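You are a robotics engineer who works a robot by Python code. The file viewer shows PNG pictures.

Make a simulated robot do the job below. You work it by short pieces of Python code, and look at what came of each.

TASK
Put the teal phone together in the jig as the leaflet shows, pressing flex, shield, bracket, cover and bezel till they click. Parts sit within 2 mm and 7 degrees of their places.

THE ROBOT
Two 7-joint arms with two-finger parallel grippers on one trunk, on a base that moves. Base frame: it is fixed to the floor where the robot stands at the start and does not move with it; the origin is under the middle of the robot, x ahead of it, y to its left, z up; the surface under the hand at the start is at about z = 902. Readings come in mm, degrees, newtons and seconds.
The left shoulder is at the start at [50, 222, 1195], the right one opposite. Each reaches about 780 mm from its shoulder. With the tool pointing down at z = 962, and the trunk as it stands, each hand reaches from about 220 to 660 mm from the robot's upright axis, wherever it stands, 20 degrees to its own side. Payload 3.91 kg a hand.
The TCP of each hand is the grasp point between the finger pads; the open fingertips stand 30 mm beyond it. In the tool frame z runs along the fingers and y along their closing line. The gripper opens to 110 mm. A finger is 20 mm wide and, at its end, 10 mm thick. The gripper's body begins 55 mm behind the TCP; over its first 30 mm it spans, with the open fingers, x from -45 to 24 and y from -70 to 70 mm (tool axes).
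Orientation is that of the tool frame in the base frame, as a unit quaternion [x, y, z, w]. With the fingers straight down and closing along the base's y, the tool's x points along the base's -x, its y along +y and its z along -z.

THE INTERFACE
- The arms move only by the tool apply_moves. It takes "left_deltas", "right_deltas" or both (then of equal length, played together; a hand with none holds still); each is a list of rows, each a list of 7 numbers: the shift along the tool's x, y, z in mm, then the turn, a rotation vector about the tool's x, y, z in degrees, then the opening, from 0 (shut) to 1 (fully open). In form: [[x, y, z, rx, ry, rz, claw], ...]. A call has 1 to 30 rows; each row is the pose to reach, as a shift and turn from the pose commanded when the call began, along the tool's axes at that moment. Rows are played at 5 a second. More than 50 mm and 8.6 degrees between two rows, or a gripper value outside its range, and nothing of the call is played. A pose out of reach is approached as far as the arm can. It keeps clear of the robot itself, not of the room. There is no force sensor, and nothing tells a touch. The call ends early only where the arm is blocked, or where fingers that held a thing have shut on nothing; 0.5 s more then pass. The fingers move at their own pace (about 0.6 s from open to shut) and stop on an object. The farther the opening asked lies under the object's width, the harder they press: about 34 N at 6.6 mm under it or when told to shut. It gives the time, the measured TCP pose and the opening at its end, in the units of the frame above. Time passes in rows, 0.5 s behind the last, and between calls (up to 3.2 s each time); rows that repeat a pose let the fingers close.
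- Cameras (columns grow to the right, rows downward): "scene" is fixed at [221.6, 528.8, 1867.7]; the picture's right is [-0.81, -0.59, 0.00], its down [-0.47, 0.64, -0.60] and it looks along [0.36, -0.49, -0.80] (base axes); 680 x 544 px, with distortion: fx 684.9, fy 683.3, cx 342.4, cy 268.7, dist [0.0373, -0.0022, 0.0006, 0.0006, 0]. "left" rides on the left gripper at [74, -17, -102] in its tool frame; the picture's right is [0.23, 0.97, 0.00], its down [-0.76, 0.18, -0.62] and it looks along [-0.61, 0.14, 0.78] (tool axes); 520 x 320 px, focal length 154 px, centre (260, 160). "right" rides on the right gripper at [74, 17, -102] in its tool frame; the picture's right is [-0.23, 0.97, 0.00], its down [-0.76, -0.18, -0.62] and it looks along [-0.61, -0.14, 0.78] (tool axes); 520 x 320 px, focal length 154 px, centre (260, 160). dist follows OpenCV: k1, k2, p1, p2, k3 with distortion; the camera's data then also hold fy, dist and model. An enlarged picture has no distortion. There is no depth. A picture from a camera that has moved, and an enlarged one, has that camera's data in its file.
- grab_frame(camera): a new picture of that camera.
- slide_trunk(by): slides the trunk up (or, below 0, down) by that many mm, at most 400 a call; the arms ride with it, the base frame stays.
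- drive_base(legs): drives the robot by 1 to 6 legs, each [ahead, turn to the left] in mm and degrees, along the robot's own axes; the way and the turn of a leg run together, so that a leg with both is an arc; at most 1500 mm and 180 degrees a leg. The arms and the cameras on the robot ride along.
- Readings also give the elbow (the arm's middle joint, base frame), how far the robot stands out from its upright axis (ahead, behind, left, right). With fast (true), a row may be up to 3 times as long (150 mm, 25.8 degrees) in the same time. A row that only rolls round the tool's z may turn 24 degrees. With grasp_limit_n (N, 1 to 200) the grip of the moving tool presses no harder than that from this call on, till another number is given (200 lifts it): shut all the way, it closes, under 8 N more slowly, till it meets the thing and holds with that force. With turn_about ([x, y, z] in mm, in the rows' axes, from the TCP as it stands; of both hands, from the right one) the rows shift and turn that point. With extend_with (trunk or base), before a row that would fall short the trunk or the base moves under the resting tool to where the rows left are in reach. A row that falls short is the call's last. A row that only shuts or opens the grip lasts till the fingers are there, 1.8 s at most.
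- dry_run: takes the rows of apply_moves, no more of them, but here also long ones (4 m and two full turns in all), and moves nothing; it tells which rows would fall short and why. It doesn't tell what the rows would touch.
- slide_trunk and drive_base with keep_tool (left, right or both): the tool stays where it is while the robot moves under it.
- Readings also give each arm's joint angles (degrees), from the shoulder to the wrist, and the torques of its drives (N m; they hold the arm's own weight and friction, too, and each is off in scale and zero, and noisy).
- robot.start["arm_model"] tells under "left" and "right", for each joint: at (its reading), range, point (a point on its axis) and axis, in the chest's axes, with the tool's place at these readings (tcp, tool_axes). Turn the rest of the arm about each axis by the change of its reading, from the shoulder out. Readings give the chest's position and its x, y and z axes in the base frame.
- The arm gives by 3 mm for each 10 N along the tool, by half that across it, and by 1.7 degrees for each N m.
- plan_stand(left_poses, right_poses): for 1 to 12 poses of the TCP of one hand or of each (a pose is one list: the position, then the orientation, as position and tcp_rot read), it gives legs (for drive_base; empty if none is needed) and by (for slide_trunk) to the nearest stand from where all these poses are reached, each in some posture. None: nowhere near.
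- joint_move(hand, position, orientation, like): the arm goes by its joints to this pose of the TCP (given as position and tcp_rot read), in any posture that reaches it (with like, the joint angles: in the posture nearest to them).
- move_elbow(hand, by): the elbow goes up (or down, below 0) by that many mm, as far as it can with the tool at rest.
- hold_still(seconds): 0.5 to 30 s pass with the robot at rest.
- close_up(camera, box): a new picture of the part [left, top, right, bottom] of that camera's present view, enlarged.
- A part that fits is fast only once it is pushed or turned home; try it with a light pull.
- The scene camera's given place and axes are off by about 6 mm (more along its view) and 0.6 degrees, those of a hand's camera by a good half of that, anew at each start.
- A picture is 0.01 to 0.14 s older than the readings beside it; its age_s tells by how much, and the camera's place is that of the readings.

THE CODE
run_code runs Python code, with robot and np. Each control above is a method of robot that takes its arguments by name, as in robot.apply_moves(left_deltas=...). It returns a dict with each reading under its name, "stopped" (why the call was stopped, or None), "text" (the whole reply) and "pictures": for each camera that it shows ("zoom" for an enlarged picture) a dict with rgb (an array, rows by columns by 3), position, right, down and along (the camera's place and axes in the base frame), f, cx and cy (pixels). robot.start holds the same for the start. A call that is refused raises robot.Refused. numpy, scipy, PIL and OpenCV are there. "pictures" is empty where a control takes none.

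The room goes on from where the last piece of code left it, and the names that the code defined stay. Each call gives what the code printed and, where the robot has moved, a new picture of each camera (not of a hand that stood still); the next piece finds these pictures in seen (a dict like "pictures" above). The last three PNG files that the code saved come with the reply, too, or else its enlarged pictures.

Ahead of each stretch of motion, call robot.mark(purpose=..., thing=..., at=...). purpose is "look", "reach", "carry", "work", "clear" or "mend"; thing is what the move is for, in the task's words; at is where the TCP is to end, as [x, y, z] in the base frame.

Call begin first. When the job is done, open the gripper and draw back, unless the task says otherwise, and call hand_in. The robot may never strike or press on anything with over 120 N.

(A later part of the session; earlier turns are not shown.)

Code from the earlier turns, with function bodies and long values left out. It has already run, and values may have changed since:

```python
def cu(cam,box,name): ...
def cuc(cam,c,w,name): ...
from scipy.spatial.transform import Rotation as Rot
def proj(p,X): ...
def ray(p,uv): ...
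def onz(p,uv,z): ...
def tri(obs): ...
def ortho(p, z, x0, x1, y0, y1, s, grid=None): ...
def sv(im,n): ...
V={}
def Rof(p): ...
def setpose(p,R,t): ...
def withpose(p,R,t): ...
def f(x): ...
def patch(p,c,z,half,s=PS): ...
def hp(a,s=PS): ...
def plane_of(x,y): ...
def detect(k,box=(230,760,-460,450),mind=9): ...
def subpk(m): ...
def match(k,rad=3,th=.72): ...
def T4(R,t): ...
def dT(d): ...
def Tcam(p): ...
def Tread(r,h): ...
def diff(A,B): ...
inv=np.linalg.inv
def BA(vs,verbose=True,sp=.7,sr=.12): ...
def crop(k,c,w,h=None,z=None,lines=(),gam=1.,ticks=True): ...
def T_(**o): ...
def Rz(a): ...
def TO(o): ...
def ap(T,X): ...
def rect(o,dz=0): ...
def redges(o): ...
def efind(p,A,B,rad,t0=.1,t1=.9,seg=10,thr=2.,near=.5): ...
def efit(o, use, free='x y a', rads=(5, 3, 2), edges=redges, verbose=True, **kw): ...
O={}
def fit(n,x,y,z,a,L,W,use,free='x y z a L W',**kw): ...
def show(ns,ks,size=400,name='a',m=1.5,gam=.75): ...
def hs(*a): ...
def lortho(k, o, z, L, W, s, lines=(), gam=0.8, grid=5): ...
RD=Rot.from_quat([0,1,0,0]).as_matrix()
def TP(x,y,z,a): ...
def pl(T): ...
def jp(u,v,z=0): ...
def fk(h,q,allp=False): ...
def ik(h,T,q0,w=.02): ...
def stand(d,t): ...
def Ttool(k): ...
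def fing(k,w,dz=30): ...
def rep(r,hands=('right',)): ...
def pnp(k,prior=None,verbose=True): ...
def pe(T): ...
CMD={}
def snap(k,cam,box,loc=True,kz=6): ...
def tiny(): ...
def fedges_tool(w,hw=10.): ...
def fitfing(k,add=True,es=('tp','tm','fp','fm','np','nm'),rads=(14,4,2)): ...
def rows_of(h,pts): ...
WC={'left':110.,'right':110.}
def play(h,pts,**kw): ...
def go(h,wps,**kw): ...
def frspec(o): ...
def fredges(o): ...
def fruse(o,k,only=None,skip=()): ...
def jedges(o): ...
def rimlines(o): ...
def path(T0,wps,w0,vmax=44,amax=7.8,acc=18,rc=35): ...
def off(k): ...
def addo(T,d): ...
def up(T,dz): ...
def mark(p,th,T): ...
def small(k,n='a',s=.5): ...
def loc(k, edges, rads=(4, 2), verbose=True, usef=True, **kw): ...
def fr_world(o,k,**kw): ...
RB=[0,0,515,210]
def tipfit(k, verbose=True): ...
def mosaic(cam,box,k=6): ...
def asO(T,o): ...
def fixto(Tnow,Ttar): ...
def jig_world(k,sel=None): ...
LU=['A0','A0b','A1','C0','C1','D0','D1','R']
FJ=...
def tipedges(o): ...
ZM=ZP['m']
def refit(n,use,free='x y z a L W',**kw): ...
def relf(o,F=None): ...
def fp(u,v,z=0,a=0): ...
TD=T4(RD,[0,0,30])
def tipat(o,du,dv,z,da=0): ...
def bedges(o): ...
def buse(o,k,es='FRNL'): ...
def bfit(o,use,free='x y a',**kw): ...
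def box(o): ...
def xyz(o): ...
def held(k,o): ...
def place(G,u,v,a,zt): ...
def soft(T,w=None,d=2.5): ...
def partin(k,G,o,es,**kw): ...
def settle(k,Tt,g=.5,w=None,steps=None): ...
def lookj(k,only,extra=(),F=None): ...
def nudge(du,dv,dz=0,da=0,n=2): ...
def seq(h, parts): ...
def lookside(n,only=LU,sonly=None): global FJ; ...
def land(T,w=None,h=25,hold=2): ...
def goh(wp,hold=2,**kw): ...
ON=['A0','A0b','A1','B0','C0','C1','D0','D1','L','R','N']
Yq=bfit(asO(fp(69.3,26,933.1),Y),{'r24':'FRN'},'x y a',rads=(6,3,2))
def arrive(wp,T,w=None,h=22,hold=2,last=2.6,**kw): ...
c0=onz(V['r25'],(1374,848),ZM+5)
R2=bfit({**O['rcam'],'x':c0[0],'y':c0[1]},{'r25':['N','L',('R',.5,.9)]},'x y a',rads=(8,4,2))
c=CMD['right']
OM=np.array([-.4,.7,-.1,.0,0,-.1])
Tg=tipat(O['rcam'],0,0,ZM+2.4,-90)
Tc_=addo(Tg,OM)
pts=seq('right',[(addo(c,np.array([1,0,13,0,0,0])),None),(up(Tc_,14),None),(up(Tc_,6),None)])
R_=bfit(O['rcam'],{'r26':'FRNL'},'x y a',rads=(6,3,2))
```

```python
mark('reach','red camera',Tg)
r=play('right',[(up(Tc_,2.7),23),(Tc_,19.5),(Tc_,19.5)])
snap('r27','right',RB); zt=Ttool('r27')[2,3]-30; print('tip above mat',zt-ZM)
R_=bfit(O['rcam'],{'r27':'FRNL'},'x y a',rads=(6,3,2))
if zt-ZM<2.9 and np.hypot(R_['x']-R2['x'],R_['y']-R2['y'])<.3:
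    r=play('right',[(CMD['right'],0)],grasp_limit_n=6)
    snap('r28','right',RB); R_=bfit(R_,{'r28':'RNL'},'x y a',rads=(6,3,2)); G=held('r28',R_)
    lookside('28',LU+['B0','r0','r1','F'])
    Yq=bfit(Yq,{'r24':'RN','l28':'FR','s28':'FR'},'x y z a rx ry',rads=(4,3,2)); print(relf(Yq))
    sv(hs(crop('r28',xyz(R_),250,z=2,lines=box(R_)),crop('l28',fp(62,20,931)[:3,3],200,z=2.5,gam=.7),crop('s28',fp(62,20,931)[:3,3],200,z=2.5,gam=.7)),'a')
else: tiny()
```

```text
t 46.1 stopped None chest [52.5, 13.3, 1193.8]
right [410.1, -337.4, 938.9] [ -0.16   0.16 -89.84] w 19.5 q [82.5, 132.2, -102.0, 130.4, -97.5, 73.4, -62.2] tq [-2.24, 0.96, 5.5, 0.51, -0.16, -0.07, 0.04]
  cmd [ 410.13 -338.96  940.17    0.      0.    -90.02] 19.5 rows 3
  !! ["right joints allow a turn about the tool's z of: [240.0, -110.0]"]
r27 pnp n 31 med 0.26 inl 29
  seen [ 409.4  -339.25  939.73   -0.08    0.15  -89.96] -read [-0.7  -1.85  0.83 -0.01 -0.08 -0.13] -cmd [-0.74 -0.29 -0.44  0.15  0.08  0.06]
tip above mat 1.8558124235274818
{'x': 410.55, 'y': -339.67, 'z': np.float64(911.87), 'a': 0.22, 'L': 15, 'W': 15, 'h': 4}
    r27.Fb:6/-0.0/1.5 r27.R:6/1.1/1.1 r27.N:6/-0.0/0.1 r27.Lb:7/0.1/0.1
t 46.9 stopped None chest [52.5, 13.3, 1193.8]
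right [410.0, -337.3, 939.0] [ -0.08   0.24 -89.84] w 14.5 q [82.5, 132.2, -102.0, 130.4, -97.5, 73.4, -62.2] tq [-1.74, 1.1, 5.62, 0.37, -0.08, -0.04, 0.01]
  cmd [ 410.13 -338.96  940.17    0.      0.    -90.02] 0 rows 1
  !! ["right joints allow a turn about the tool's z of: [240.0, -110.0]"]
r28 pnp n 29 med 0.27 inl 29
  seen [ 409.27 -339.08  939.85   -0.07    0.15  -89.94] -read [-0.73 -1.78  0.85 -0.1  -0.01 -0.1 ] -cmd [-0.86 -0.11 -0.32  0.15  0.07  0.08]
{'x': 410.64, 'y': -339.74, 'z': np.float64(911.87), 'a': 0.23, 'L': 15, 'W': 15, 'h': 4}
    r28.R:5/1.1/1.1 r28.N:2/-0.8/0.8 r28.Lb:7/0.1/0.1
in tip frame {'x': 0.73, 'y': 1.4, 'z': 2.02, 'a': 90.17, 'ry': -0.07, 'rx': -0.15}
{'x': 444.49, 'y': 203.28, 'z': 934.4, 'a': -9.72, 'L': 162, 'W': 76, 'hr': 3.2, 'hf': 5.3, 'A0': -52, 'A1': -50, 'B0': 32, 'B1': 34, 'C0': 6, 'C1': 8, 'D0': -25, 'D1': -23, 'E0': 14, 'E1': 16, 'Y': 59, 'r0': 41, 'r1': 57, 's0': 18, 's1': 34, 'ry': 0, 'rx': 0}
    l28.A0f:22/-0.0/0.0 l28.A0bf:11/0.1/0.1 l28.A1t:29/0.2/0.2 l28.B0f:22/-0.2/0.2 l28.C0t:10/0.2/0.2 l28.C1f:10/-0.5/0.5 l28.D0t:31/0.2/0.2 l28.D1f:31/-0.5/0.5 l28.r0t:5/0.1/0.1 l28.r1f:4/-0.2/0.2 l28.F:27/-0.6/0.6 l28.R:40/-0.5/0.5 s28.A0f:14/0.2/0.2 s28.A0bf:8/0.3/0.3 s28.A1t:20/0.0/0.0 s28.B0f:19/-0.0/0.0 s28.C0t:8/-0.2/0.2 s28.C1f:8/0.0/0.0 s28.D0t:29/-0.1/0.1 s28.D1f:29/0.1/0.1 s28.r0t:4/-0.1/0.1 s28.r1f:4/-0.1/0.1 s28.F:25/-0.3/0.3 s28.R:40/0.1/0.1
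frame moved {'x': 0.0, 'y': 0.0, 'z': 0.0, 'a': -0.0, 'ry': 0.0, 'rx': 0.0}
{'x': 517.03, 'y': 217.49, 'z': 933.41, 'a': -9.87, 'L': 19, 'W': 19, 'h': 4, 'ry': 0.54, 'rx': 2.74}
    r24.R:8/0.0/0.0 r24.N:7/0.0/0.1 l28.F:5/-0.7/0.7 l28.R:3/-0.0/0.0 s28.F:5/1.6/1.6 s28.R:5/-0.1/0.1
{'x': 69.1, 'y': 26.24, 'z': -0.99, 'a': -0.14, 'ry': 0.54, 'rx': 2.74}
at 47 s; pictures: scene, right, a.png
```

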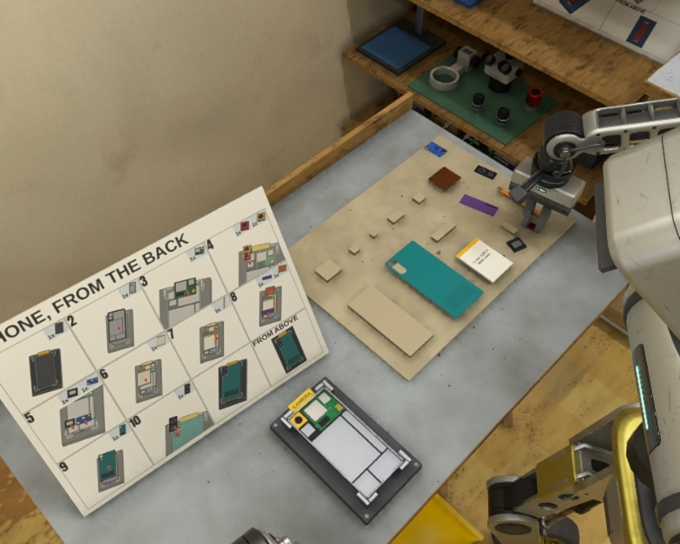

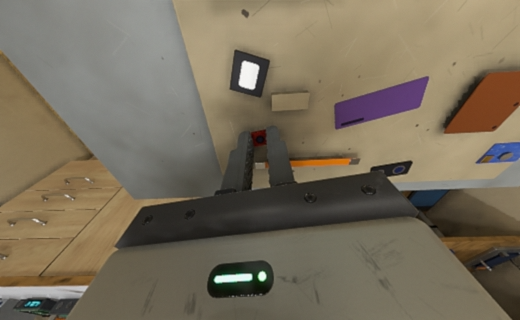

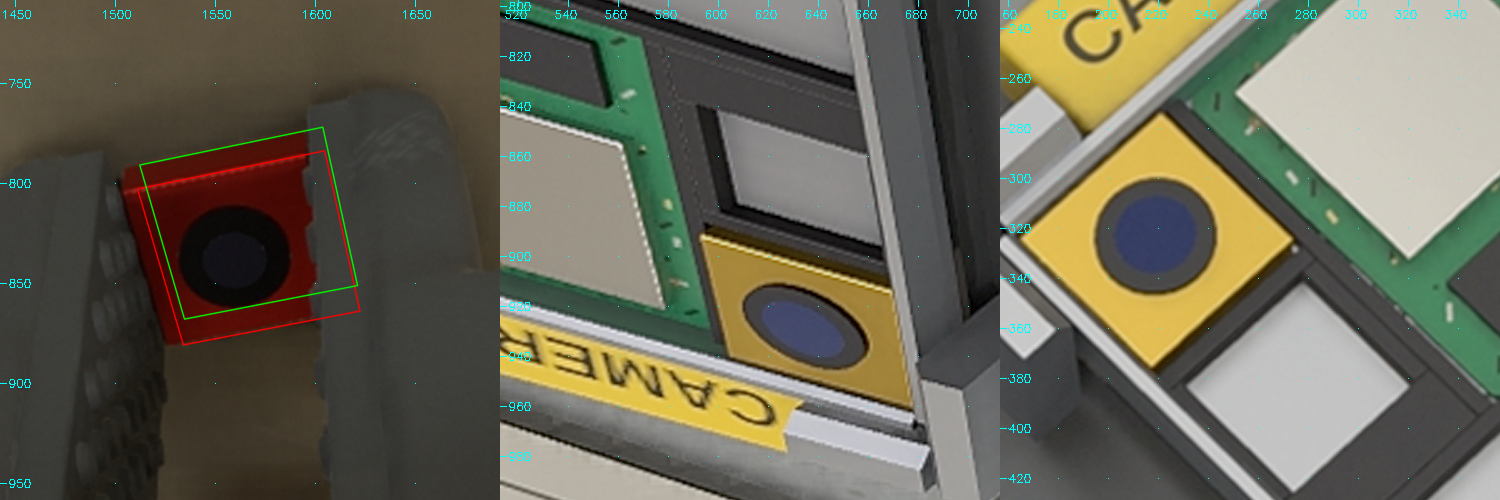

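```python
print(ap(inv(TO(FJ)),T_(l28=(634,927.5),s28=(218.7,322.7),r24=(1556.7,819))))
def centred(G,a,dx=0):
    q=asO(TD@G,{}); return inv(TD)@T4(Rz(a),[q['x']+dx,.06,q['z']])
G=centred(G,90,-.08)
OJ90=np.array([.45,.75,.1,.05,-.03,-.1])
Tp=place(G,49,26,0,935.0); c=CMD['right']; mark('carry','red camera',Tp)
r=arrive([(up(c,35),None),(TP(490,-160,1000,-93),None),(TP(490,150,1000,-98),None)],addo(Tp,OJ90))
def partG(k,G,o):
    q=asO(Ttool(k)@G,o); print('part',relf(q),'tip z',round(Ttool(k)[2,3]-30,2)); return q
lookj('r29',ON); R29=partG('r29',G,R_)
sv(crop('r29',xyz(R29),250,z=2.4,lines=box(R29)[:1]),'a')
```

```text
[516.75 217.33 933.46] [0.18 0.17 0.13]
[68.857 26.047 -0.937]
t 51.2 stopped None chest [52.7, 12.8, 1196.9]
right [499.0, 221.4, 965.3] [  0.16   0.01 -99.82] w 14.5 q [84.1, 15.2, -89.2, 77.7, -95.6, 88.1, 11.5] tq [13.89, 0.5, 6.86, 0.45, -0.11, -0.05, -0.01]
  cmd [497.67 222.04 965.1    0.02   0.05 -99.82] 0.0 rows 21
  !! ["right joints allow a turn about the tool's z of: [160.0, -180.0]"]
r29 loc feat 21 0.12 edges -0.1 0.0 -0.1 2.3 -0.0 0.1 0.0 0.1 0.2 -0.1
  seen [498.43 221.01 964.49   0.14  -0.07 -99.84] -read [-0.57 -0.39 -0.81 -0.08  0.03 -0.02] -cmd [ 0.76 -1.03 -0.61 -0.14 -0.1  -0.02]
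part {'x': 50.31, 'y': 25.89, 'z': 2.11, 'a': -0.12, 'ry': -0.14, 'rx': -0.07} tip z 934.49
at 51 s; pictures: scene, right, a.png
```

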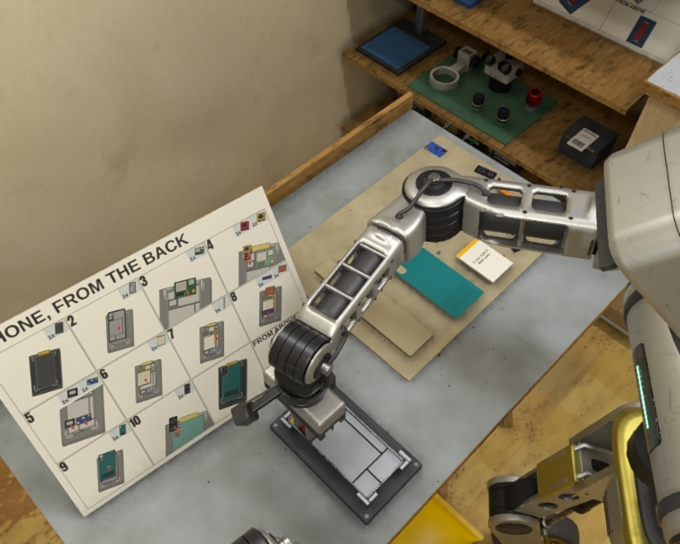

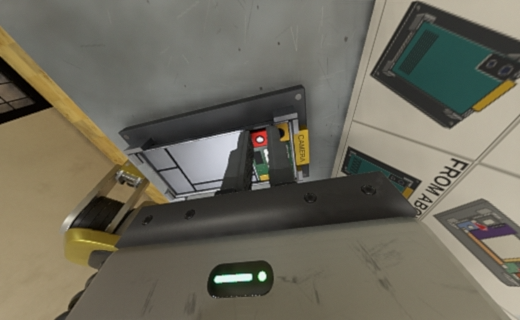

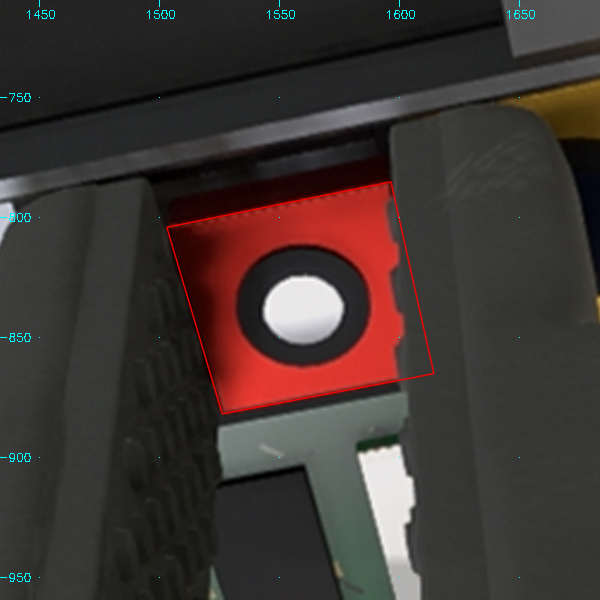

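```python
r=nudge(-.2,0,.2)
lookj('r30',ON); R30=partG('r30',G,R_); tiny()
```

```text
t 51.7 stopped None chest [52.7, 12.8, 1196.9]
right [498.5, 221.3, 965.2] [  0.16   0.01 -99.82] w 14.5 q [84.2, 15.2, -89.1, 77.8, -95.5, 88.2, 11.6] tq [14.35, 0.3, 6.9, 0.34, -0.11, -0.01, 0.02]
  cmd [497.48 222.07 965.3    0.02   0.05 -99.82] 0.0 rows 2
  !! ["right joints allow a turn about the tool's z of: [160.0, -180.0]"]
r30 loc feat 21 0.13 edges -0.2 -0.0 -0.2 0.5 -0.0 0.0 -0.0 0.1 0.2 -0.1
  seen [498.34 220.98 965.47   0.15  -0.08 -99.84] -read [-0.16 -0.32  0.27 -0.09  0.03 -0.03] -cmd [ 0.87 -1.09  0.17 -0.15 -0.1  -0.02]
part {'x': 50.23, 'y': 25.84, 'z': 3.09, 'a': -0.12, 'ry': -0.15, 'rx': -0.08} tip z 935.47
at 52 s; pictures: scene, z.png
```

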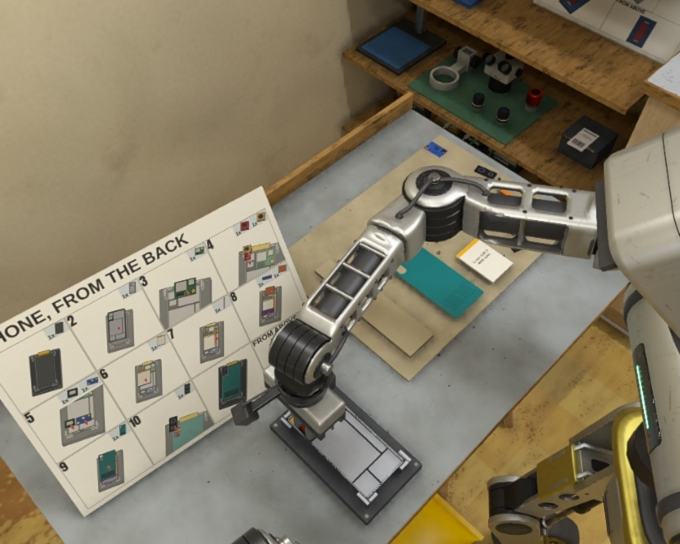

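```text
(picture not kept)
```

```python
RC=Rz(29.15)
for k in ['r3b','r4','r5','r6','r7','r8','r9','r10','r11','r12','r13','r14','r15','r16','r17','r19','r20','r21','r22','r23','r24','r25','r26','r27','r28','r29','r30']:
    s_,c_=Ttool(k),V[k]['cmd']
    a=RC.T@s_[:3,3]; b=RC.T@c_[:3,3]
    ea=Rot.from_matrix(RC.T@s_[:3,:3]@RD.T).as_euler('zyx',degrees=True); eb=Rot.from_matrix(RC.T@c_[:3,:3]@RD.T).as_euler('zyx',degrees=True)
    print(k.ljust(4),np.round(b,2),np.round(a,2),np.round(a-b,2),np.round(eb,2),np.round(ea,2))
tiny()
```

```text
r3b  [ 435.82 -266.95  945.63] [ 435.66 -267.94  945.89] [-0.16 -1.    0.26] [-38.33  -0.05   0.19] [-38.41   0.06  -0.12]
r4   [ 436.39 -266.24  945.13] [ 436.29 -266.96  944.82] [-0.09 -0.72 -0.31] [-38.33  -0.05   0.19] [-38.36   0.13   0.25]
r5   [486.79 -37.94 971.17] [486.33 -39.56 971.32] [-0.46 -1.61  0.16] [-38.53  -0.1    0.11] [-38.37  -0.14  -0.03]
r6   [487.31 -37.18 954.53] [487.12 -38.72 954.75] [-0.19 -1.54  0.22] [-38.73   0.11   0.26] [-38.75   0.05   0.18]
r7   [487.31 -37.18 984.53] [487.23 -36.38 985.12] [-0.08  0.8   0.59] [-38.73   0.11   0.26] [-38.77  -0.     0.17]
r8   [ 547.3  -352.84  952.79] [ 544.67 -354.46  951.8 ] [-2.63 -1.62 -0.99] [-38.43  -0.05   0.12] [-38.54  -0.15   0.09]
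r9   [ 549.77 -352.42  946.55] [ 549.82 -353.59  946.89] [ 0.05 -1.17  0.34] [-38.32   0.11   0.03] [-38.51  -0.17   0.07]
r10  [ 547.2  -352.7   945.47] [ 547.32 -353.1   945.42] [ 0.12 -0.39 -0.05] [-38.39   0.07   0.04] [-38.55   0.08   0.  ]
r11  [ 547.2  -352.7   945.47] [ 547.33 -353.21  945.36] [ 0.12 -0.51 -0.11] [-38.39   0.07   0.04] [-38.56   0.06   0.02]
r12  [523.   -80.47 970.3 ] [524.05 -80.59 970.91] [ 1.05 -0.12  0.61] [-38.7    0.04   0.06] [-38.53   0.08   0.03]
r13  [522.29 -81.17 964.5 ] [521.89 -82.1  964.18] [-0.4  -0.94 -0.31] [-38.83  -0.01   0.03] [-39.01   0.07   0.01]
r14  [523.22 -80.7  965.17] [522.64 -80.89 964.94] [-0.58 -0.18 -0.23] [-38.58  -0.07   0.02] [-38.51   0.12  -0.06]
r15  [523.22 -80.7  965.17] [522.7  -80.98 965.13] [-0.52 -0.28 -0.04] [-38.58  -0.07   0.02] [-38.51   0.08  -0.  ]
r16  [523.44 -81.39 964.87] [522.71 -81.02 965.12] [-0.73  0.37  0.25] [-38.58  -0.07   0.02] [-38.52   0.08  -0.  ]
r17  [523.61 -81.98 964.87] [522.83 -82.06 964.21] [-0.78 -0.08 -0.66] [-38.58  -0.07   0.02] [-38.51   0.08  -0.  ]
r19  [ 359.46 -419.33  940.32] [ 359.2  -420.74  939.84] [-0.26 -1.41 -0.48] [-120.37   -0.02    0.04] [-120.24    0.01   -0.01]
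r20  [ 359.46 -419.33  940.32] [ 359.79 -420.57  940.29] [ 0.33 -1.24 -0.03] [-120.37   -0.02    0.04] [-120.23    0.02   -0.02]
r21  [559.09 -59.91 968.7 ] [558.96 -60.67 967.94] [-0.13 -0.76 -0.76] [-129.2    -0.05    0.03] [-129.06   -0.1    -0.19]
r22  [558.6 -59.4 968.9] [557.69 -59.6  968.82] [-0.91 -0.21 -0.08] [-129.2    -0.05    0.03] [-129.02   -0.08   -0.21]
r23  [559.62 -60.08 968.65] [558.77 -60.62 969.  ] [-0.85 -0.53  0.35] [-129.2    -0.05    0.03] [-129.09   -0.08   -0.2 ]
r24  [559.62 -60.08 968.65] [558.9  -60.71 969.07] [-0.71 -0.63  0.42] [-129.2    -0.05    0.03] [-129.09   -0.09   -0.19]
r25  [ 217.68 -513.25  940.47] [ 217.65 -513.92  941.02] [-0.04 -0.67  0.55] [-119.2    -0.02    0.04] [-119.13   -0.04    0.15]
r26  [ 193.08 -495.81  946.17] [ 192.26 -496.61  945.54] [-0.81 -0.81 -0.63] [-119.17    0.     -0.  ] [-119.13   -0.03    0.14]
r27  [ 193.08 -495.81  940.17] [ 192.3  -495.7   939.73] [-0.78  0.11 -0.44] [-119.17    0.     -0.  ] [-119.11   -0.01    0.17]
r28  [ 193.08 -495.81  940.17] [ 192.27 -495.49  939.85] [-0.81  0.32 -0.32] [-119.17    0.     -0.  ] [-119.09   -0.01    0.16]
r29  [542.8 -48.5 965.1] [542.96 -49.77 964.49] [ 0.16 -1.27 -0.61] [-128.97   -0.05    0.03] [-128.99   -0.06   -0.14]
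r30  [542.64 -48.37 965.3 ] [542.86 -49.75 965.47] [ 0.22 -1.38  0.17] [-128.97   -0.05    0.03] [-128.99   -0.06   -0.15]
at 52 s; pictures: z.png
```

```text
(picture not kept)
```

```python
def step(i,j,dz=0,rot=(0,0,0),n=2):
    d=RC@[i,j,dz]; return play('right',[(addo(CMD['right'],np.r_[d,rot]),WC['right'])]*n)
def best(q,u,v):
    r=relf(q); M=(Rz(FJ['a']).T@RC)[:2,:2]; o=[]
    for i in range(-3,4):
        for j in range(-3,4):
            p=np.array([r['x'],r['y']])+M@[i,j]; o.append((round(float(np.abs(p-[u,v]).max()),2),i,j,np.round(p,2).tolist()))
    o.sort(); print('best steps',o[:3]); return o[0]
best(R30,49,26)
r=step(-1,1,-.5)
lookj('r31',ON); R31=partG('r31',G,R_); tiny()
```

```text
best steps [(0.18, -1, 1, [48.82, 25.99]), (0.62, 0, 1, [49.6, 26.62]), (0.79, -1, 0, [49.45, 25.21])]
t 52.3 stopped None chest [52.7, 12.8, 1196.9]
right [496.7, 222.9, 965.8] [  0.16   0.01 -99.82] w 14.5 q [84.2, 15.2, -89.2, 78.1, -95.6, 88.2, 11.9] tq [13.87, -0.18, 6.9, 0.4, -0.13, -0.03, 0.05]
  cmd [496.12 222.46 964.8    0.02   0.05 -99.82] 0.0 rows 2
  !! ["right joints allow a turn about the tool's z of: [160.0, -180.0]"]
r31 loc feat 25 0.2 edges -0.1 0.0 -0.1 1.1 0.0 0.1 0.0 0.1 0.2 -0.1
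  seen [496.39 221.21 965.59   0.16  -0.06 -99.82] -read [-0.31 -1.69 -0.21 -0.07  0.01 -0.01] -cmd [ 0.28 -1.25  0.79 -0.13 -0.12 -0.01]
part {'x': 48.27, 'y': 25.75, 'z': 3.21, 'a': -0.11, 'ry': -0.16, 'rx': -0.06} tip z 935.59
at 52 s; pictures: scene, z.png
```

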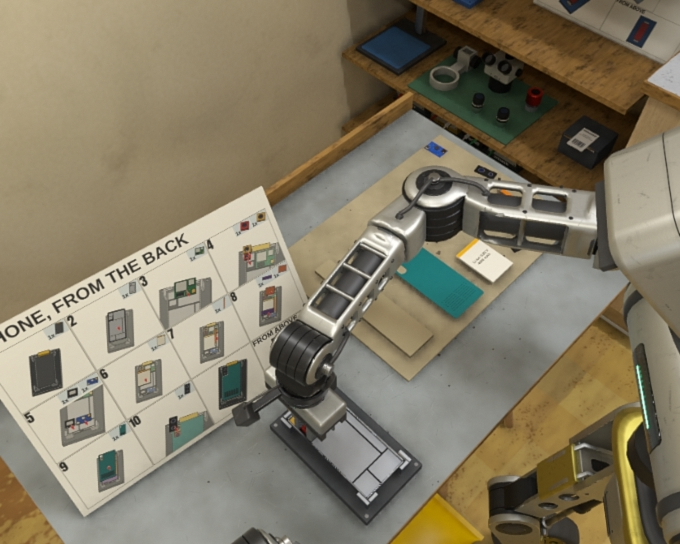

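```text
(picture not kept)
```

```python
r=step(.9,0,-.2)
lookj('r32',ON); R32=partG('r32',G,R_); tiny()
```

```text
t 52.8 stopped None chest [52.7, 12.8, 1196.9]
right [496.6, 222.8, 965.4] [  0.16   0.01 -99.82] w 14.5 q [84.1, 15.2, -89.2, 78.1, -95.6, 88.1, 11.9] tq [13.57, -0.19, 6.8, 0.13, -0.18, -0.15, 0.01]
  cmd [496.9  222.9  964.6    0.02   0.05 -99.82] 0.0 rows 2
  !! ["right joints allow a turn about the tool's z of: [160.0, -180.0]"]
r32 loc feat 21 0.15 edges -0.1 -0.0 -0.1 0.3 0.0 0.1 -0.0 0.1 0.1 -0.1
  seen [496.3  221.22 964.55   0.12  -0.06 -99.84] -read [-0.3  -1.58 -0.85 -0.06  0.05 -0.03] -cmd [-0.61 -1.68 -0.05 -0.13 -0.08 -0.02]
part {'x': 48.16, 'y': 25.75, 'z': 2.17, 'a': -0.12, 'ry': -0.12, 'rx': -0.06} tip z 934.55
at 53 s; pictures: scene, z.png
```

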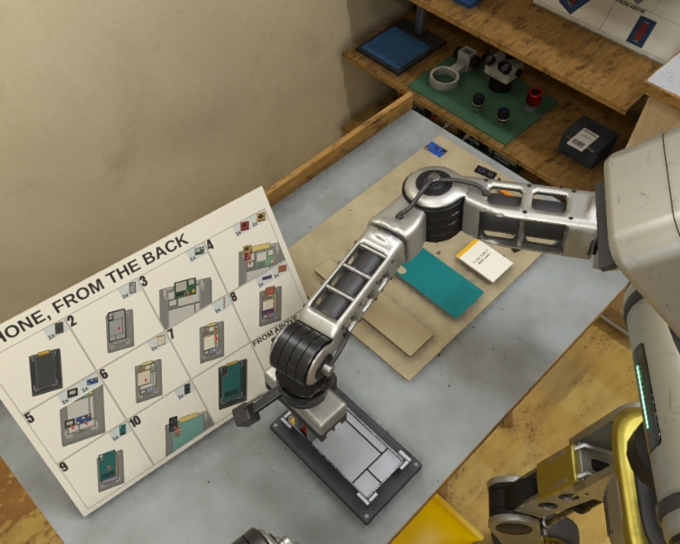

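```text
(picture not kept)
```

```python
r=step(.4,0,0)
lookj('r33',ON); R33=partG('r33',G,R_); tiny()
```

```text
t 53.5 stopped None chest [52.7, 12.8, 1196.9]
right [497.2, 223.2, 965.9] [  0.16   0.01 -99.82] w 14.5 q [84.1, 14.9, -89.2, 77.6, -95.6, 88.1, 11.8] tq [13.96, -0.17, 6.78, 0.11, -0.16, -0.06, 0.03]
  cmd [497.25 223.09 964.6    0.02   0.05 -99.82] 0.0 rows 2
  !! ["right joints allow a turn about the tool's z of: [160.0, -180.0]"]
r33 loc feat 22 0.17 edges -0.1 0.0 -0.1 -0.3 0.0 0.1 -0.0 0.1 0.1 -0.1
  seen [496.66 222.62 964.38   0.13  -0.05 -99.84] -read [-0.54 -0.58 -1.52 -0.06  0.04 -0.02] -cmd [-0.59 -0.48 -0.22 -0.13 -0.09 -0.02]
part {'x': 48.28, 'y': 27.19, 'z': 2.0, 'a': -0.12, 'ry': -0.13, 'rx': -0.05} tip z 934.38
at 54 s; pictures: scene, z.png
```

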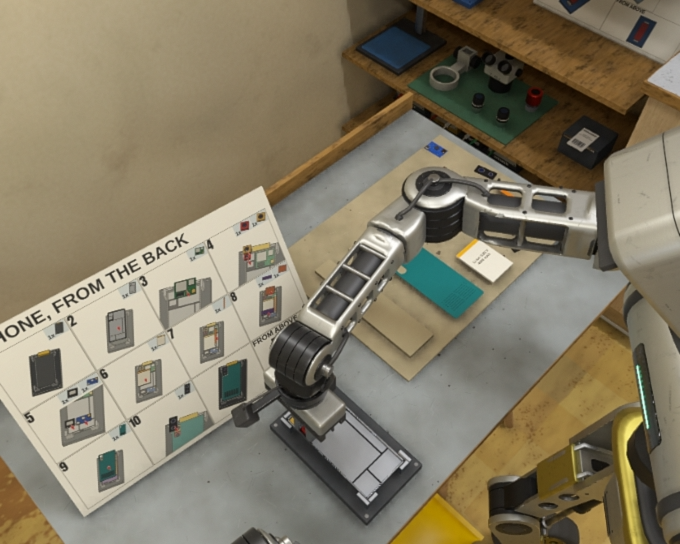

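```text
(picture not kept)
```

```python
r=step(-.2,-1.2,.1)
lookj('r34',ON); R34=partG('r34',G,R_); tiny()
```

```text
t 54.2 stopped None chest [52.7, 12.8, 1196.9]
right [497.5, 220.9, 964.7] [  0.16   0.01 -99.82] w 14.5 q [84.1, 15.3, -89.2, 78.2, -95.6, 88.1, 11.9] tq [13.85, 0.4, 6.95, 0.46, -0.09, -0.05, -0.03]
  cmd [497.66 221.95 964.7    0.02   0.05 -99.82] 0.0 rows 2
  !! ["right joints allow a turn about the tool's z of: [160.0, -180.0]"]
r34 loc feat 21 0.13 edges -0.1 0.0 -0.1 -0.4 0.0 0.2 0.0 0.2 0.1 -0.1
  seen [496.89 220.53 964.3    0.12  -0.05 -99.85] -read [-0.61 -0.37 -0.4  -0.06  0.05 -0.03] -cmd [-0.77 -1.42 -0.4  -0.12 -0.08 -0.03]
part {'x': 48.86, 'y': 25.16, 'z': 1.92, 'a': -0.13, 'ry': -0.12, 'rx': -0.05} tip z 934.3
at 54 s; pictures: scene, z.png
```

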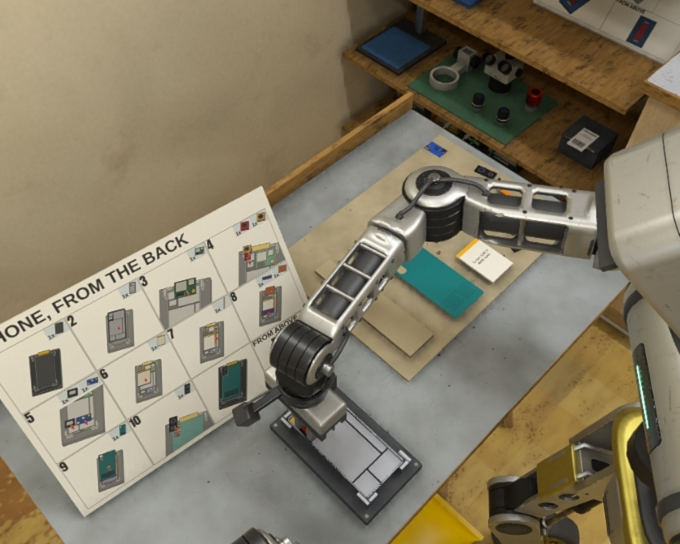

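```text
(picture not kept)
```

```python
def tilt(du,dv): 
    # rotation vector (deg, base axes) that moves the fingertips by du,dv
    return Rz(FJ['a'])@np.degrees([dv/29,-du/29,0])
r=step(-.3,-.25,0,rot=tilt(.05,.78))
lookj('r35',ON); R35=partG('r35',G,R_); tiny()
```

```text
t 54.7 stopped None chest [52.7, 12.6, 1196.9]
right [497.8, 221.1, 964.9] [  0.21   1.32 -99.9 ] w 14.5 q [83.8, 16.2, -88.9, 79.4, -96.2, 86.9, 12.3] tq [13.45, 0.23, 7.2, 0.56, -0.18, -0.18, 0.01]
  cmd [497.52 221.58 964.7    0.12   1.6  -99.82] 0.0 rows 2
  !! ["right joints allow a turn about the tool's z of: [160.0, -180.0]"]
r35 loc feat 26 0.21 edges -0.1 -0.0 -0.1 0.2 0.0 0.1 -0.0 0.2 0.2 -0.1
  seen [497.21 220.72 964.43   0.12   1.32 -99.89] -read [-0.59 -0.38 -0.47  0.02  0.09  0.01] -cmd [-0.31 -0.87 -0.27 -0.27  0.05 -0.07]
part {'x': 49.14, 'y': 26.08, 'z': 2.04, 'a': -0.18, 'ry': -0.12, 'rx': 1.32} tip z 934.43
at 55 s; pictures: scene, z.png
```

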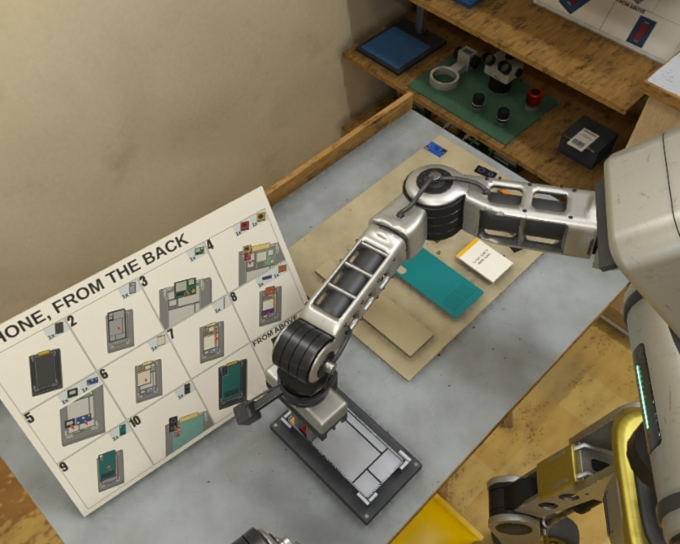

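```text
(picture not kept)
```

```python
c=CMD['right']; mark('clear','red camera',up(c,25))
r=play('right',[(c,19)])
lookj('r36',ON)
Rq=bfit(asO(fp(49.1,26.1,933.1),R_),{'r36':'RN'},'x y a',rads=(6,3,2)); print(relf(Rq))
sv(crop('r36',xyz(Rq),220,z=3,lines=box(Rq)[:1],gam=.7),'a')
sp=O['spk']
sv(lortho('r25',sp,ZM+8,(-40,45),(-45,45),7,lines=[rect(sp)]),'b')
```

```text
t 55.3 stopped None chest [52.7, 12.8, 1196.9]
right [497.4, 221.8, 964.7] [  0.21   1.32 -99.9 ] w 18.7 q [83.8, 16.1, -88.9, 79.3, -96.2, 86.9, 12.3] tq [14.0, 0.4, 6.9, 0.49, -0.13, -0.09, -0.02]
  cmd [497.52 221.58 964.7    0.12   1.6  -99.82] 19 rows 1
  !! ["right joints allow a turn about the tool's z of: [160.0, -180.0]"]
r36 loc feat 27 0.23 edges -0.1 -0.0 -0.2 0.6 0.0 0.1 0.0 0.1 0.2 -0.1
  seen [496.72 221.42 964.35   0.1    1.36 -99.89] -read [-0.68 -0.38 -0.35  0.06  0.1   0.01] -cmd [-0.8  -0.16 -0.35 -0.23  0.05 -0.08]
{'x': 496.7, 'y': 221.32, 'z': np.float64(933.1), 'a': -7.49, 'L': 15, 'W': 15, 'h': 4, 'ry': np.float64(0.0), 'rx': np.float64(0.0)}
    r36.R:6/-0.1/0.6 r36.N:6/0.0/0.1
{'x': 48.42, 'y': 26.59, 'z': -1.3, 'a': 2.23, 'ry': 0.0, 'rx': 0.0}
at 55 s; pictures: scene, right, a.png, b.png
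```

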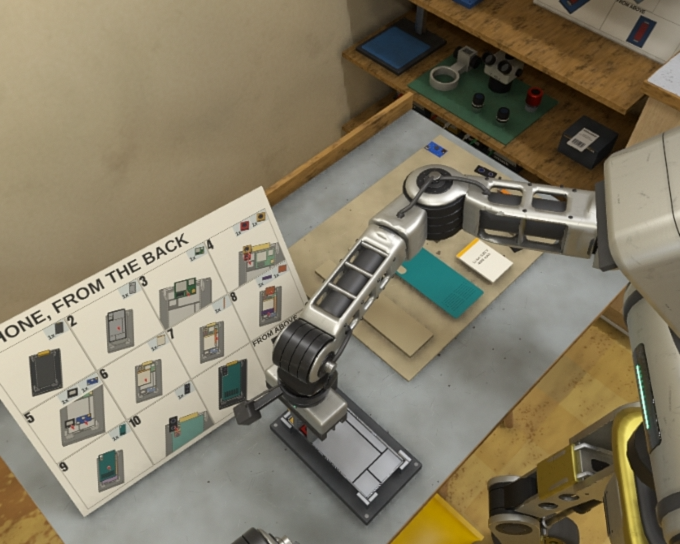

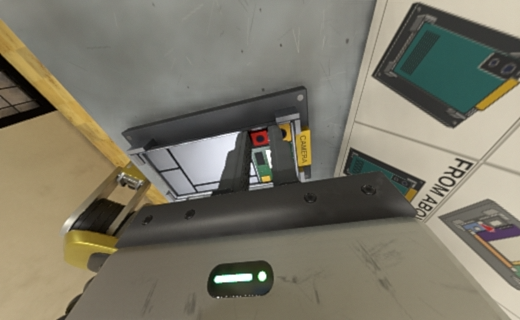

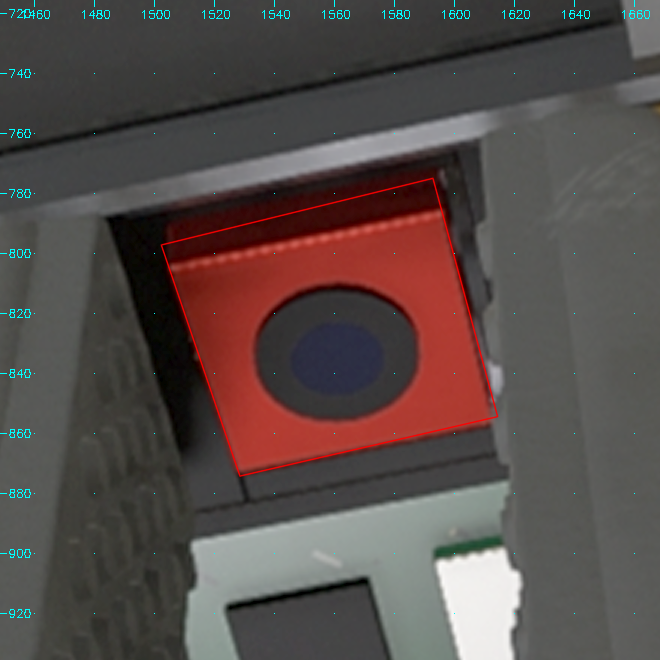

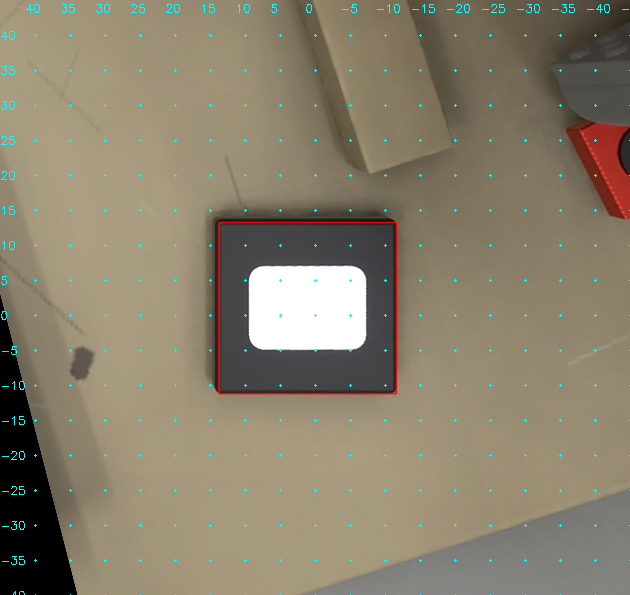

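```python
q=efit(asO(fp(48.5,26.5,934.1)@T4(Rot.from_euler('x',8,degrees=True).as_matrix(),[0,0,0]),{**R_,'L':14.8,'W':14.7}),{'r36':'FRNL'},'x y a rx',rads=(4,3,2),near=.9); print(relf(q))
mark('mend','red camera',c)
r=play('right',[(c,0)],grasp_limit_n=3)
if r['right_gripper_width']>13:
    r=step(0,-.9,0,n=4)
lookj('r37',ON)
sv(crop('r37',xyz(Rq),220,z=3,gam=.7),'a')
```

```text
{'x': 496.7, 'y': 220.99, 'z': np.float64(934.1), 'a': -9.8, 'L': 14.8, 'W': 14.7, 'h': 4, 'ry': np.float64(0.0), 'rx': 8.81}
    r36.F:5/0.2/0.3 r36.R:6/0.0/0.0 r36.N:5/0.3/0.3 r36.L:7/-0.0/0.0
{'x': 48.48, 'y': 26.27, 'z': -0.3, 'a': -0.08, 'ry': 0.0, 'rx': 8.81}
t 56.5 stopped None chest [52.7, 12.8, 1196.9]
right [497.5, 221.7, 964.7] [  0.12   1.39 -99.9 ] w 14.5 q [83.8, 16.1, -88.9, 79.3, -96.2, 86.9, 12.3] tq [13.92, 0.09, 6.85, 0.3, -0.12, -0.07, 0.01]
  cmd [497.52 221.58 964.7    0.12   1.6  -99.82] 0 rows 1
  !! ["right joints allow a turn about the tool's z of: [160.0, -180.0]"]
t 57.4 stopped None chest [52.6, 12.8, 1196.9]
right [497.5, 221.5, 964.5] [  0.29   1.41 -99.65] w 14.6 q [83.8, 16.4, -88.9, 79.5, -96.1, 86.9, 12.2] tq [13.88, 0.52, 6.72, 0.06, -0.36, 0.03, 0.0]
  cmd [497.96 220.8  964.7    0.12   1.6  -99.82] 0 rows 4
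  !! ["right joints allow a turn about the tool's z of: [160.0, -180.0]"]
r37 loc feat 22 0.17 edges -0.1 0.2 -0.0 0.2 -0.1 0.0 0.0 0.1 0.3 -0.0
  seen [497.65 219.88 964.45   0.01   1.35 -99.89] -read [ 0.15 -1.62 -0.05 -0.01  0.28 -0.23] -cmd [-0.31 -0.92 -0.25 -0.23  0.15 -0.07]
at 57 s; pictures: scene, right, a.png
```

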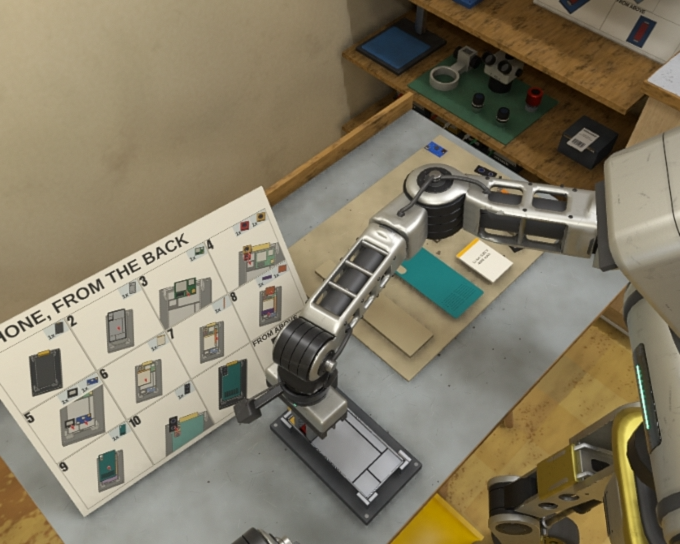

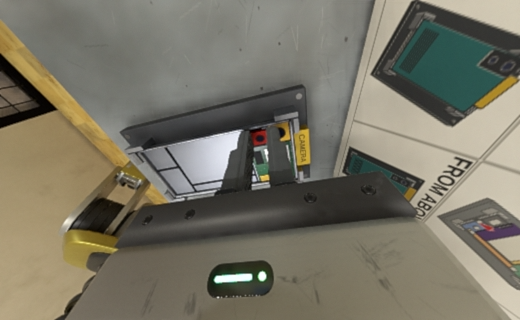

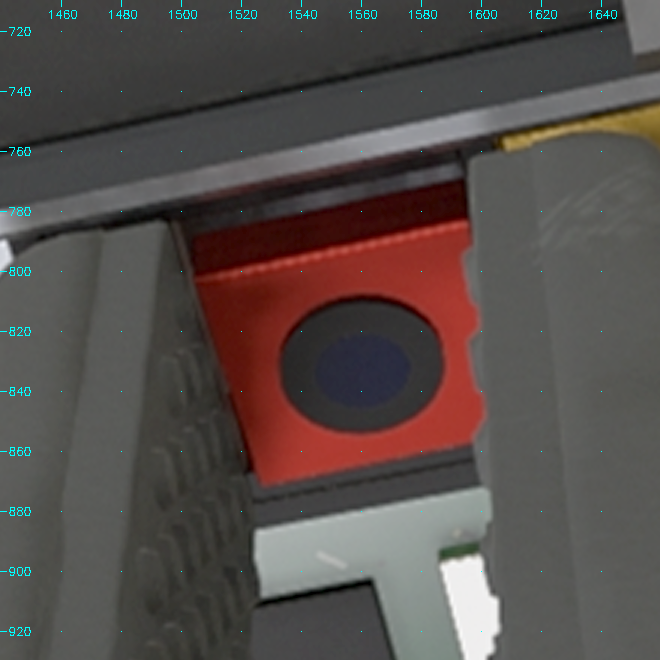

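```python
c=CMD['right']; mark('clear','red camera',up(c,25))
r=play('right',[(c,19)])
lookj('r38',ON)
Rq=efit(asO(fp(49.3,25.7,933.1),{**R_,'L':14.8,'W':14.7}),{'r38':'FRNL'},'x y a rx',rads=(4,3,2),near=.9); print(relf(Rq))
sv(crop('r38',xyz(Rq),220,z=3,lines=box(Rq)[:1],gam=.7),'a')
```

```text
t 58.0 stopped None chest [52.7, 12.8, 1196.9]
right [497.7, 221.4, 964.4] [  0.12   1.39 -99.98] w 18.5 q [83.8, 16.4, -88.9, 79.5, -96.1, 86.9, 12.2] tq [14.0, 0.34, 6.9, 0.39, -0.13, -0.08, 0.01]
  cmd [497.96 220.8  964.7    0.12   1.6  -99.82] 19 rows 1
  !! ["right joints allow a turn about the tool's z of: [160.0, -180.0]"]
r38 loc feat 22 0.14 edges -0.1 0.1 -0.0 1.6 -0.0 0.1 0.0 0.2 0.3 -0.0
  seen [497.79 219.74 964.42   0.01   1.35 -99.91] -read [ 0.09 -1.66  0.02 -0.02  0.12  0.07] -cmd [-0.17 -1.06 -0.28 -0.22  0.15 -0.09]
{'x': 497.19, 'y': 220.61, 'z': np.float64(933.1), 'a': -9.64, 'L': 14.8, 'W': 14.7, 'h': 4, 'ry': np.float64(0.0), 'rx': -1.16}
    r38.F:6/0.1/0.1 r38.R:6/0.0/0.0 r38.N:6/0.7/0.7 r38.L:7/-0.0/0.1
{'x': 49.03, 'y': 25.97, 'z': -1.3, 'a': 0.08, 'ry': 0.0, 'rx': -1.16}
at 58 s; pictures: scene, right, a.png
```

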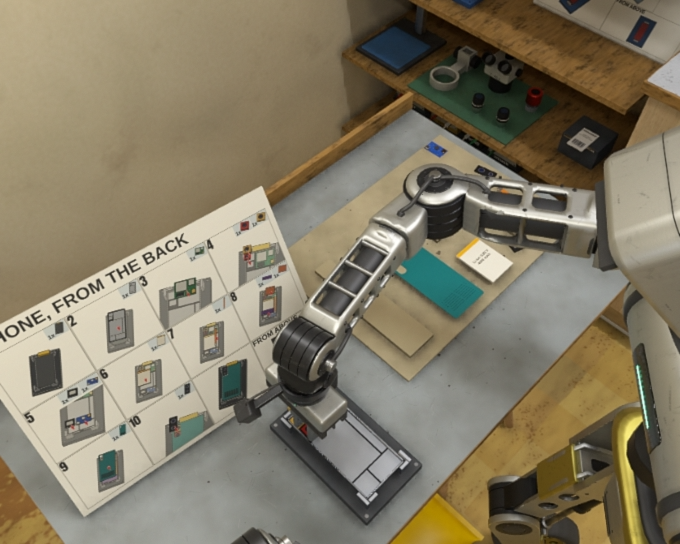

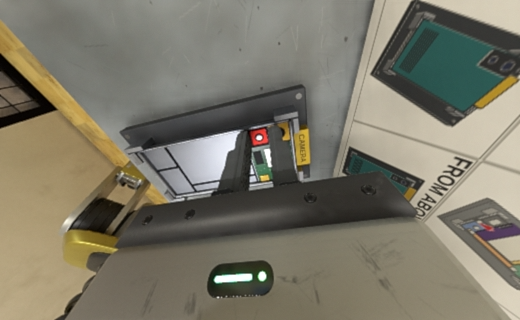

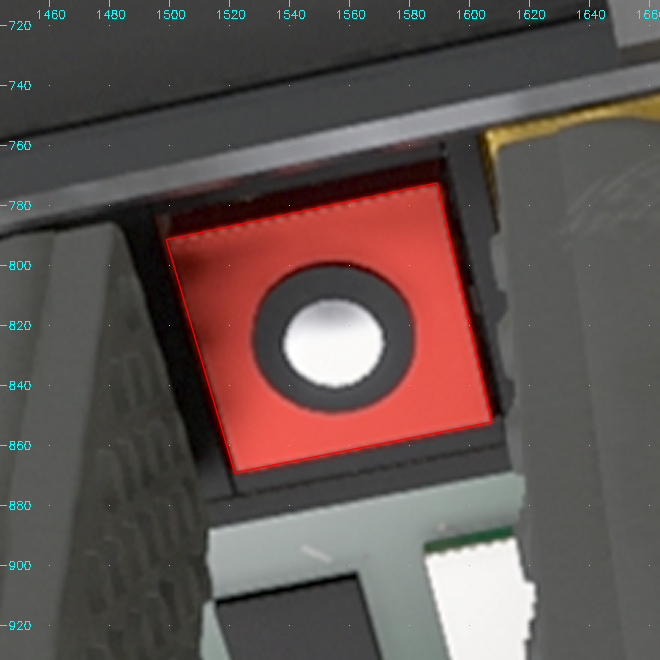

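```python
def travel(wp,hold=0,**kw):
    pts=seq('right',wp); pts+=[pts[-1]]*hold
    t=robot.dry_run(right_deltas=rows_of('right',pts))['text']
    if not t.startswith('every row'): raise RuntimeError(t)
    return play('right',pts,**kw)
O['spk']=bfit({**O['spk'],'L':25.7,'W':26.7,'h':3.6,'z':ZM+3.6},{'r25':'FRNL','r2':'FRNL','r0':'FRNL'},'x y a')
c=CMD['right']; r=go('right',[(up(c,14),None)])
OM=np.array([0,.7,.2,.0,0,-.05])
Tg=tipat(O['spk'],9.2,0,ZM+1.9); mark('reach','speaker',Tg); Tc_=addo(Tg,OM)
r=travel([(TP(485,150,1000,-92),30),(TP(480,-120,1000,-55),34),(up(Tc_,40),34),(up(Tc_,9),34)])
snap('r39','right',RB); print(pe(Tg)); print(detect('r39'))
S_=bfit(O['spk'],{'r39':'FRNL'},'x y a',rads=(6,3,2))
sv(crop('r39',xyz(S_),500,z=1.2,lines=box(S_)),'a')
```

```text
{'x': 412.85, 'y': -284.84, 'z': np.float64(911.47), 'a': -27.2, 'L': 25.7, 'W': 26.7, 'h': 3.6}
    r25.Fb:15/-0.5/0.5 r25.R:14/0.5/0.5 r25.N:17/-0.1/0.1 r25.Lb:16/0.1/0.1 r2.F:8/0.2/0.2 r2.R:9/0.9/0.9 r2.Nb:9/0.8/0.8 r2.Lb:9/0.6/0.6 r0.F:4/-0.0/0.0 r0.Rb:4/1.4/1.4 r0.Nb:4/0.9/0.9 r0.L:4/-0.9/0.9
t 58.9 stopped None chest [52.7, 12.8, 1196.9]
right [497.3, 220.6, 980.0] [  0.12   1.39 -99.98] w 18.5 q [85.2, 16.6, -88.1, 80.2, -95.1, 88.4, 12.6] tq [14.22, -0.21, 7.12, 0.16, 0.0, 0.0, -0.03]
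  cmd [497.96 220.8  978.7    0.12   1.6  -99.82] 19.0 rows 2
  !! ["right joints allow a turn about the tool's z of: [160.0, -180.0]"]
t 62.5 stopped None chest [51.5, 12.7, 1195.1]
right [422.0, -291.7, 949.1] [  0.08   0.14 -27.18] w 34.3 q [80.4, 124.7, -98.3, 134.7, -97.4, 74.8, -113.0] tq [-0.82, 1.24, 5.31, 0.53, -0.12, -0.06, 0.03]
  cmd [ 421.03 -288.34  948.97    0.      0.    -27.25] 34.0 rows 16
  !! ["right joints allow a turn about the tool's z of: [290.0, -60.0]"]
r39 pnp n 29 med 0.35 inl 24
  seen [ 421.9  -291.93  948.64   -0.01    0.21  -27.23] -read [-0.1  -0.23 -0.46 -0.05  0.11 -0.05] -cmd [ 0.87 -3.59 -0.33  0.09  0.19  0.02]
[ 421.03 -289.04  939.77    0.      0.    -27.2 ]
45
{'x': 413.2, 'y': -284.55, 'z': np.float64(911.47), 'a': -27.2, 'L': 25.7, 'W': 26.7, 'h': 3.6}
    r39.F:11/1.1/1.1 r39.R:11/-0.1/0.1 r39.Nb:12/0.1/0.1 r39.Lb:11/-0.1/0.1
at 62 s; pictures: scene, right, a.png
```

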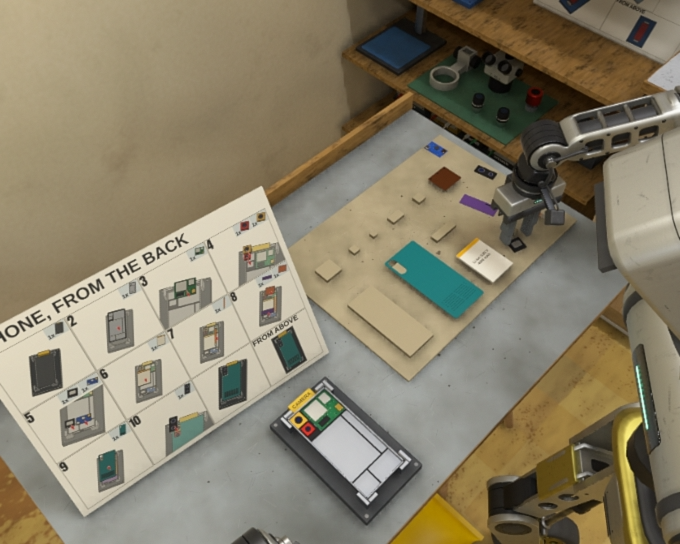

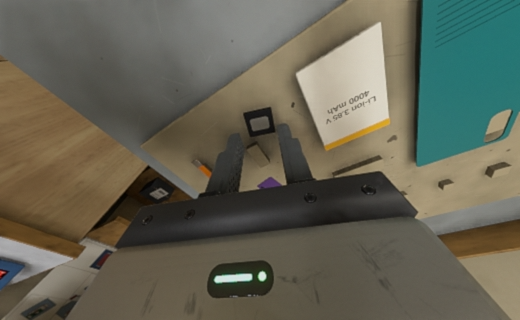

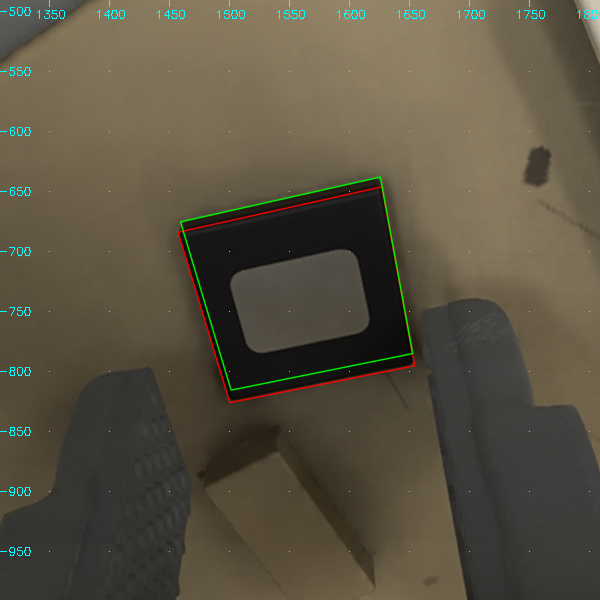

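```python
O['spk']=S_
Tg=tipat(O['spk'],9.2,0,ZM+1.9); Tc_=addo(Tg,OM)
r=play('right',[(up(Tc_,5.5),34),(up(Tc_,2.2),34),(Tc_,31),(Tc_,31)])
def relt(k,o):
    q=asO(inv(TO({**o,'z':ZM}))@Ttool(k)@inv(TD),{}); print('tip rel part (z over mat)',{a:round(float(b),2) for a,b in q.items()}); return q
snap('r40','right',RB); q=relt('r40',S_); tiny()
```

```text
t 63.5 stopped None chest [51.6, 12.7, 1195.1]
right [420.5, -290.3, 939.6] [  0.08   0.14 -27.18] w 30.6 q [79.9, 124.0, -100.2, 134.6, -99.0, 72.9, -112.3] tq [-0.84, 1.14, 5.1, 0.28, -0.1, -0.09, 0.04]
  cmd [ 421.38 -288.06  939.97    0.      0.    -27.25] 31 rows 4
  !! ["right joints allow a turn about the tool's z of: [290.0, -60.0]"]
r40 pnp n 35 med 0.26 inl 27
  seen [ 421.02 -290.79  939.45    0.      0.2   -27.25] -read [ 0.52 -0.49 -0.15 -0.05  0.09 -0.07] -cmd [-0.36 -2.74 -0.52  0.09  0.17  0.  ]
tip rel part (z over mat) {'x': 9.71, 'y': -1.98, 'z': 1.58, 'a': -0.05, 'ry': 0.2, 'rx': 0.0}
at 64 s; pictures: scene, right, z.png
```

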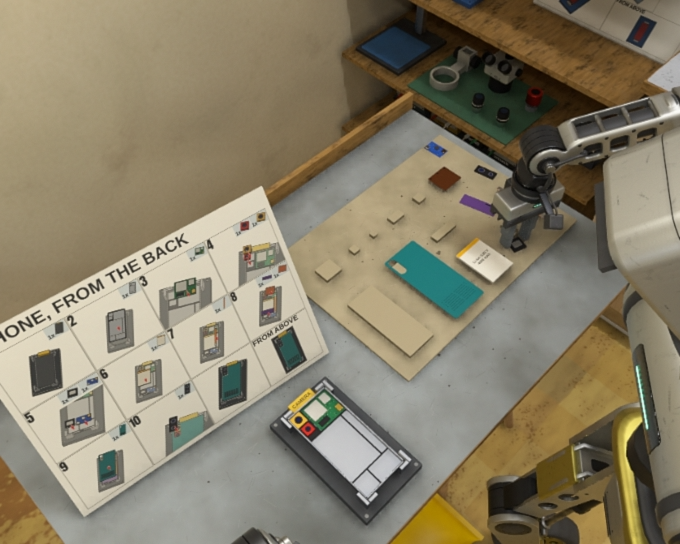

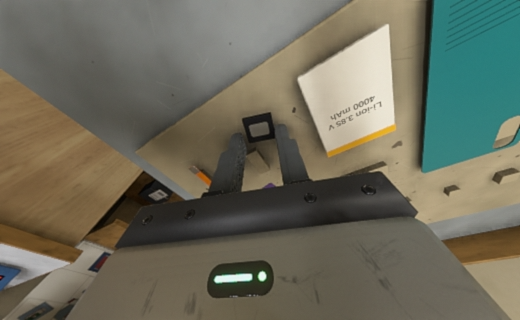

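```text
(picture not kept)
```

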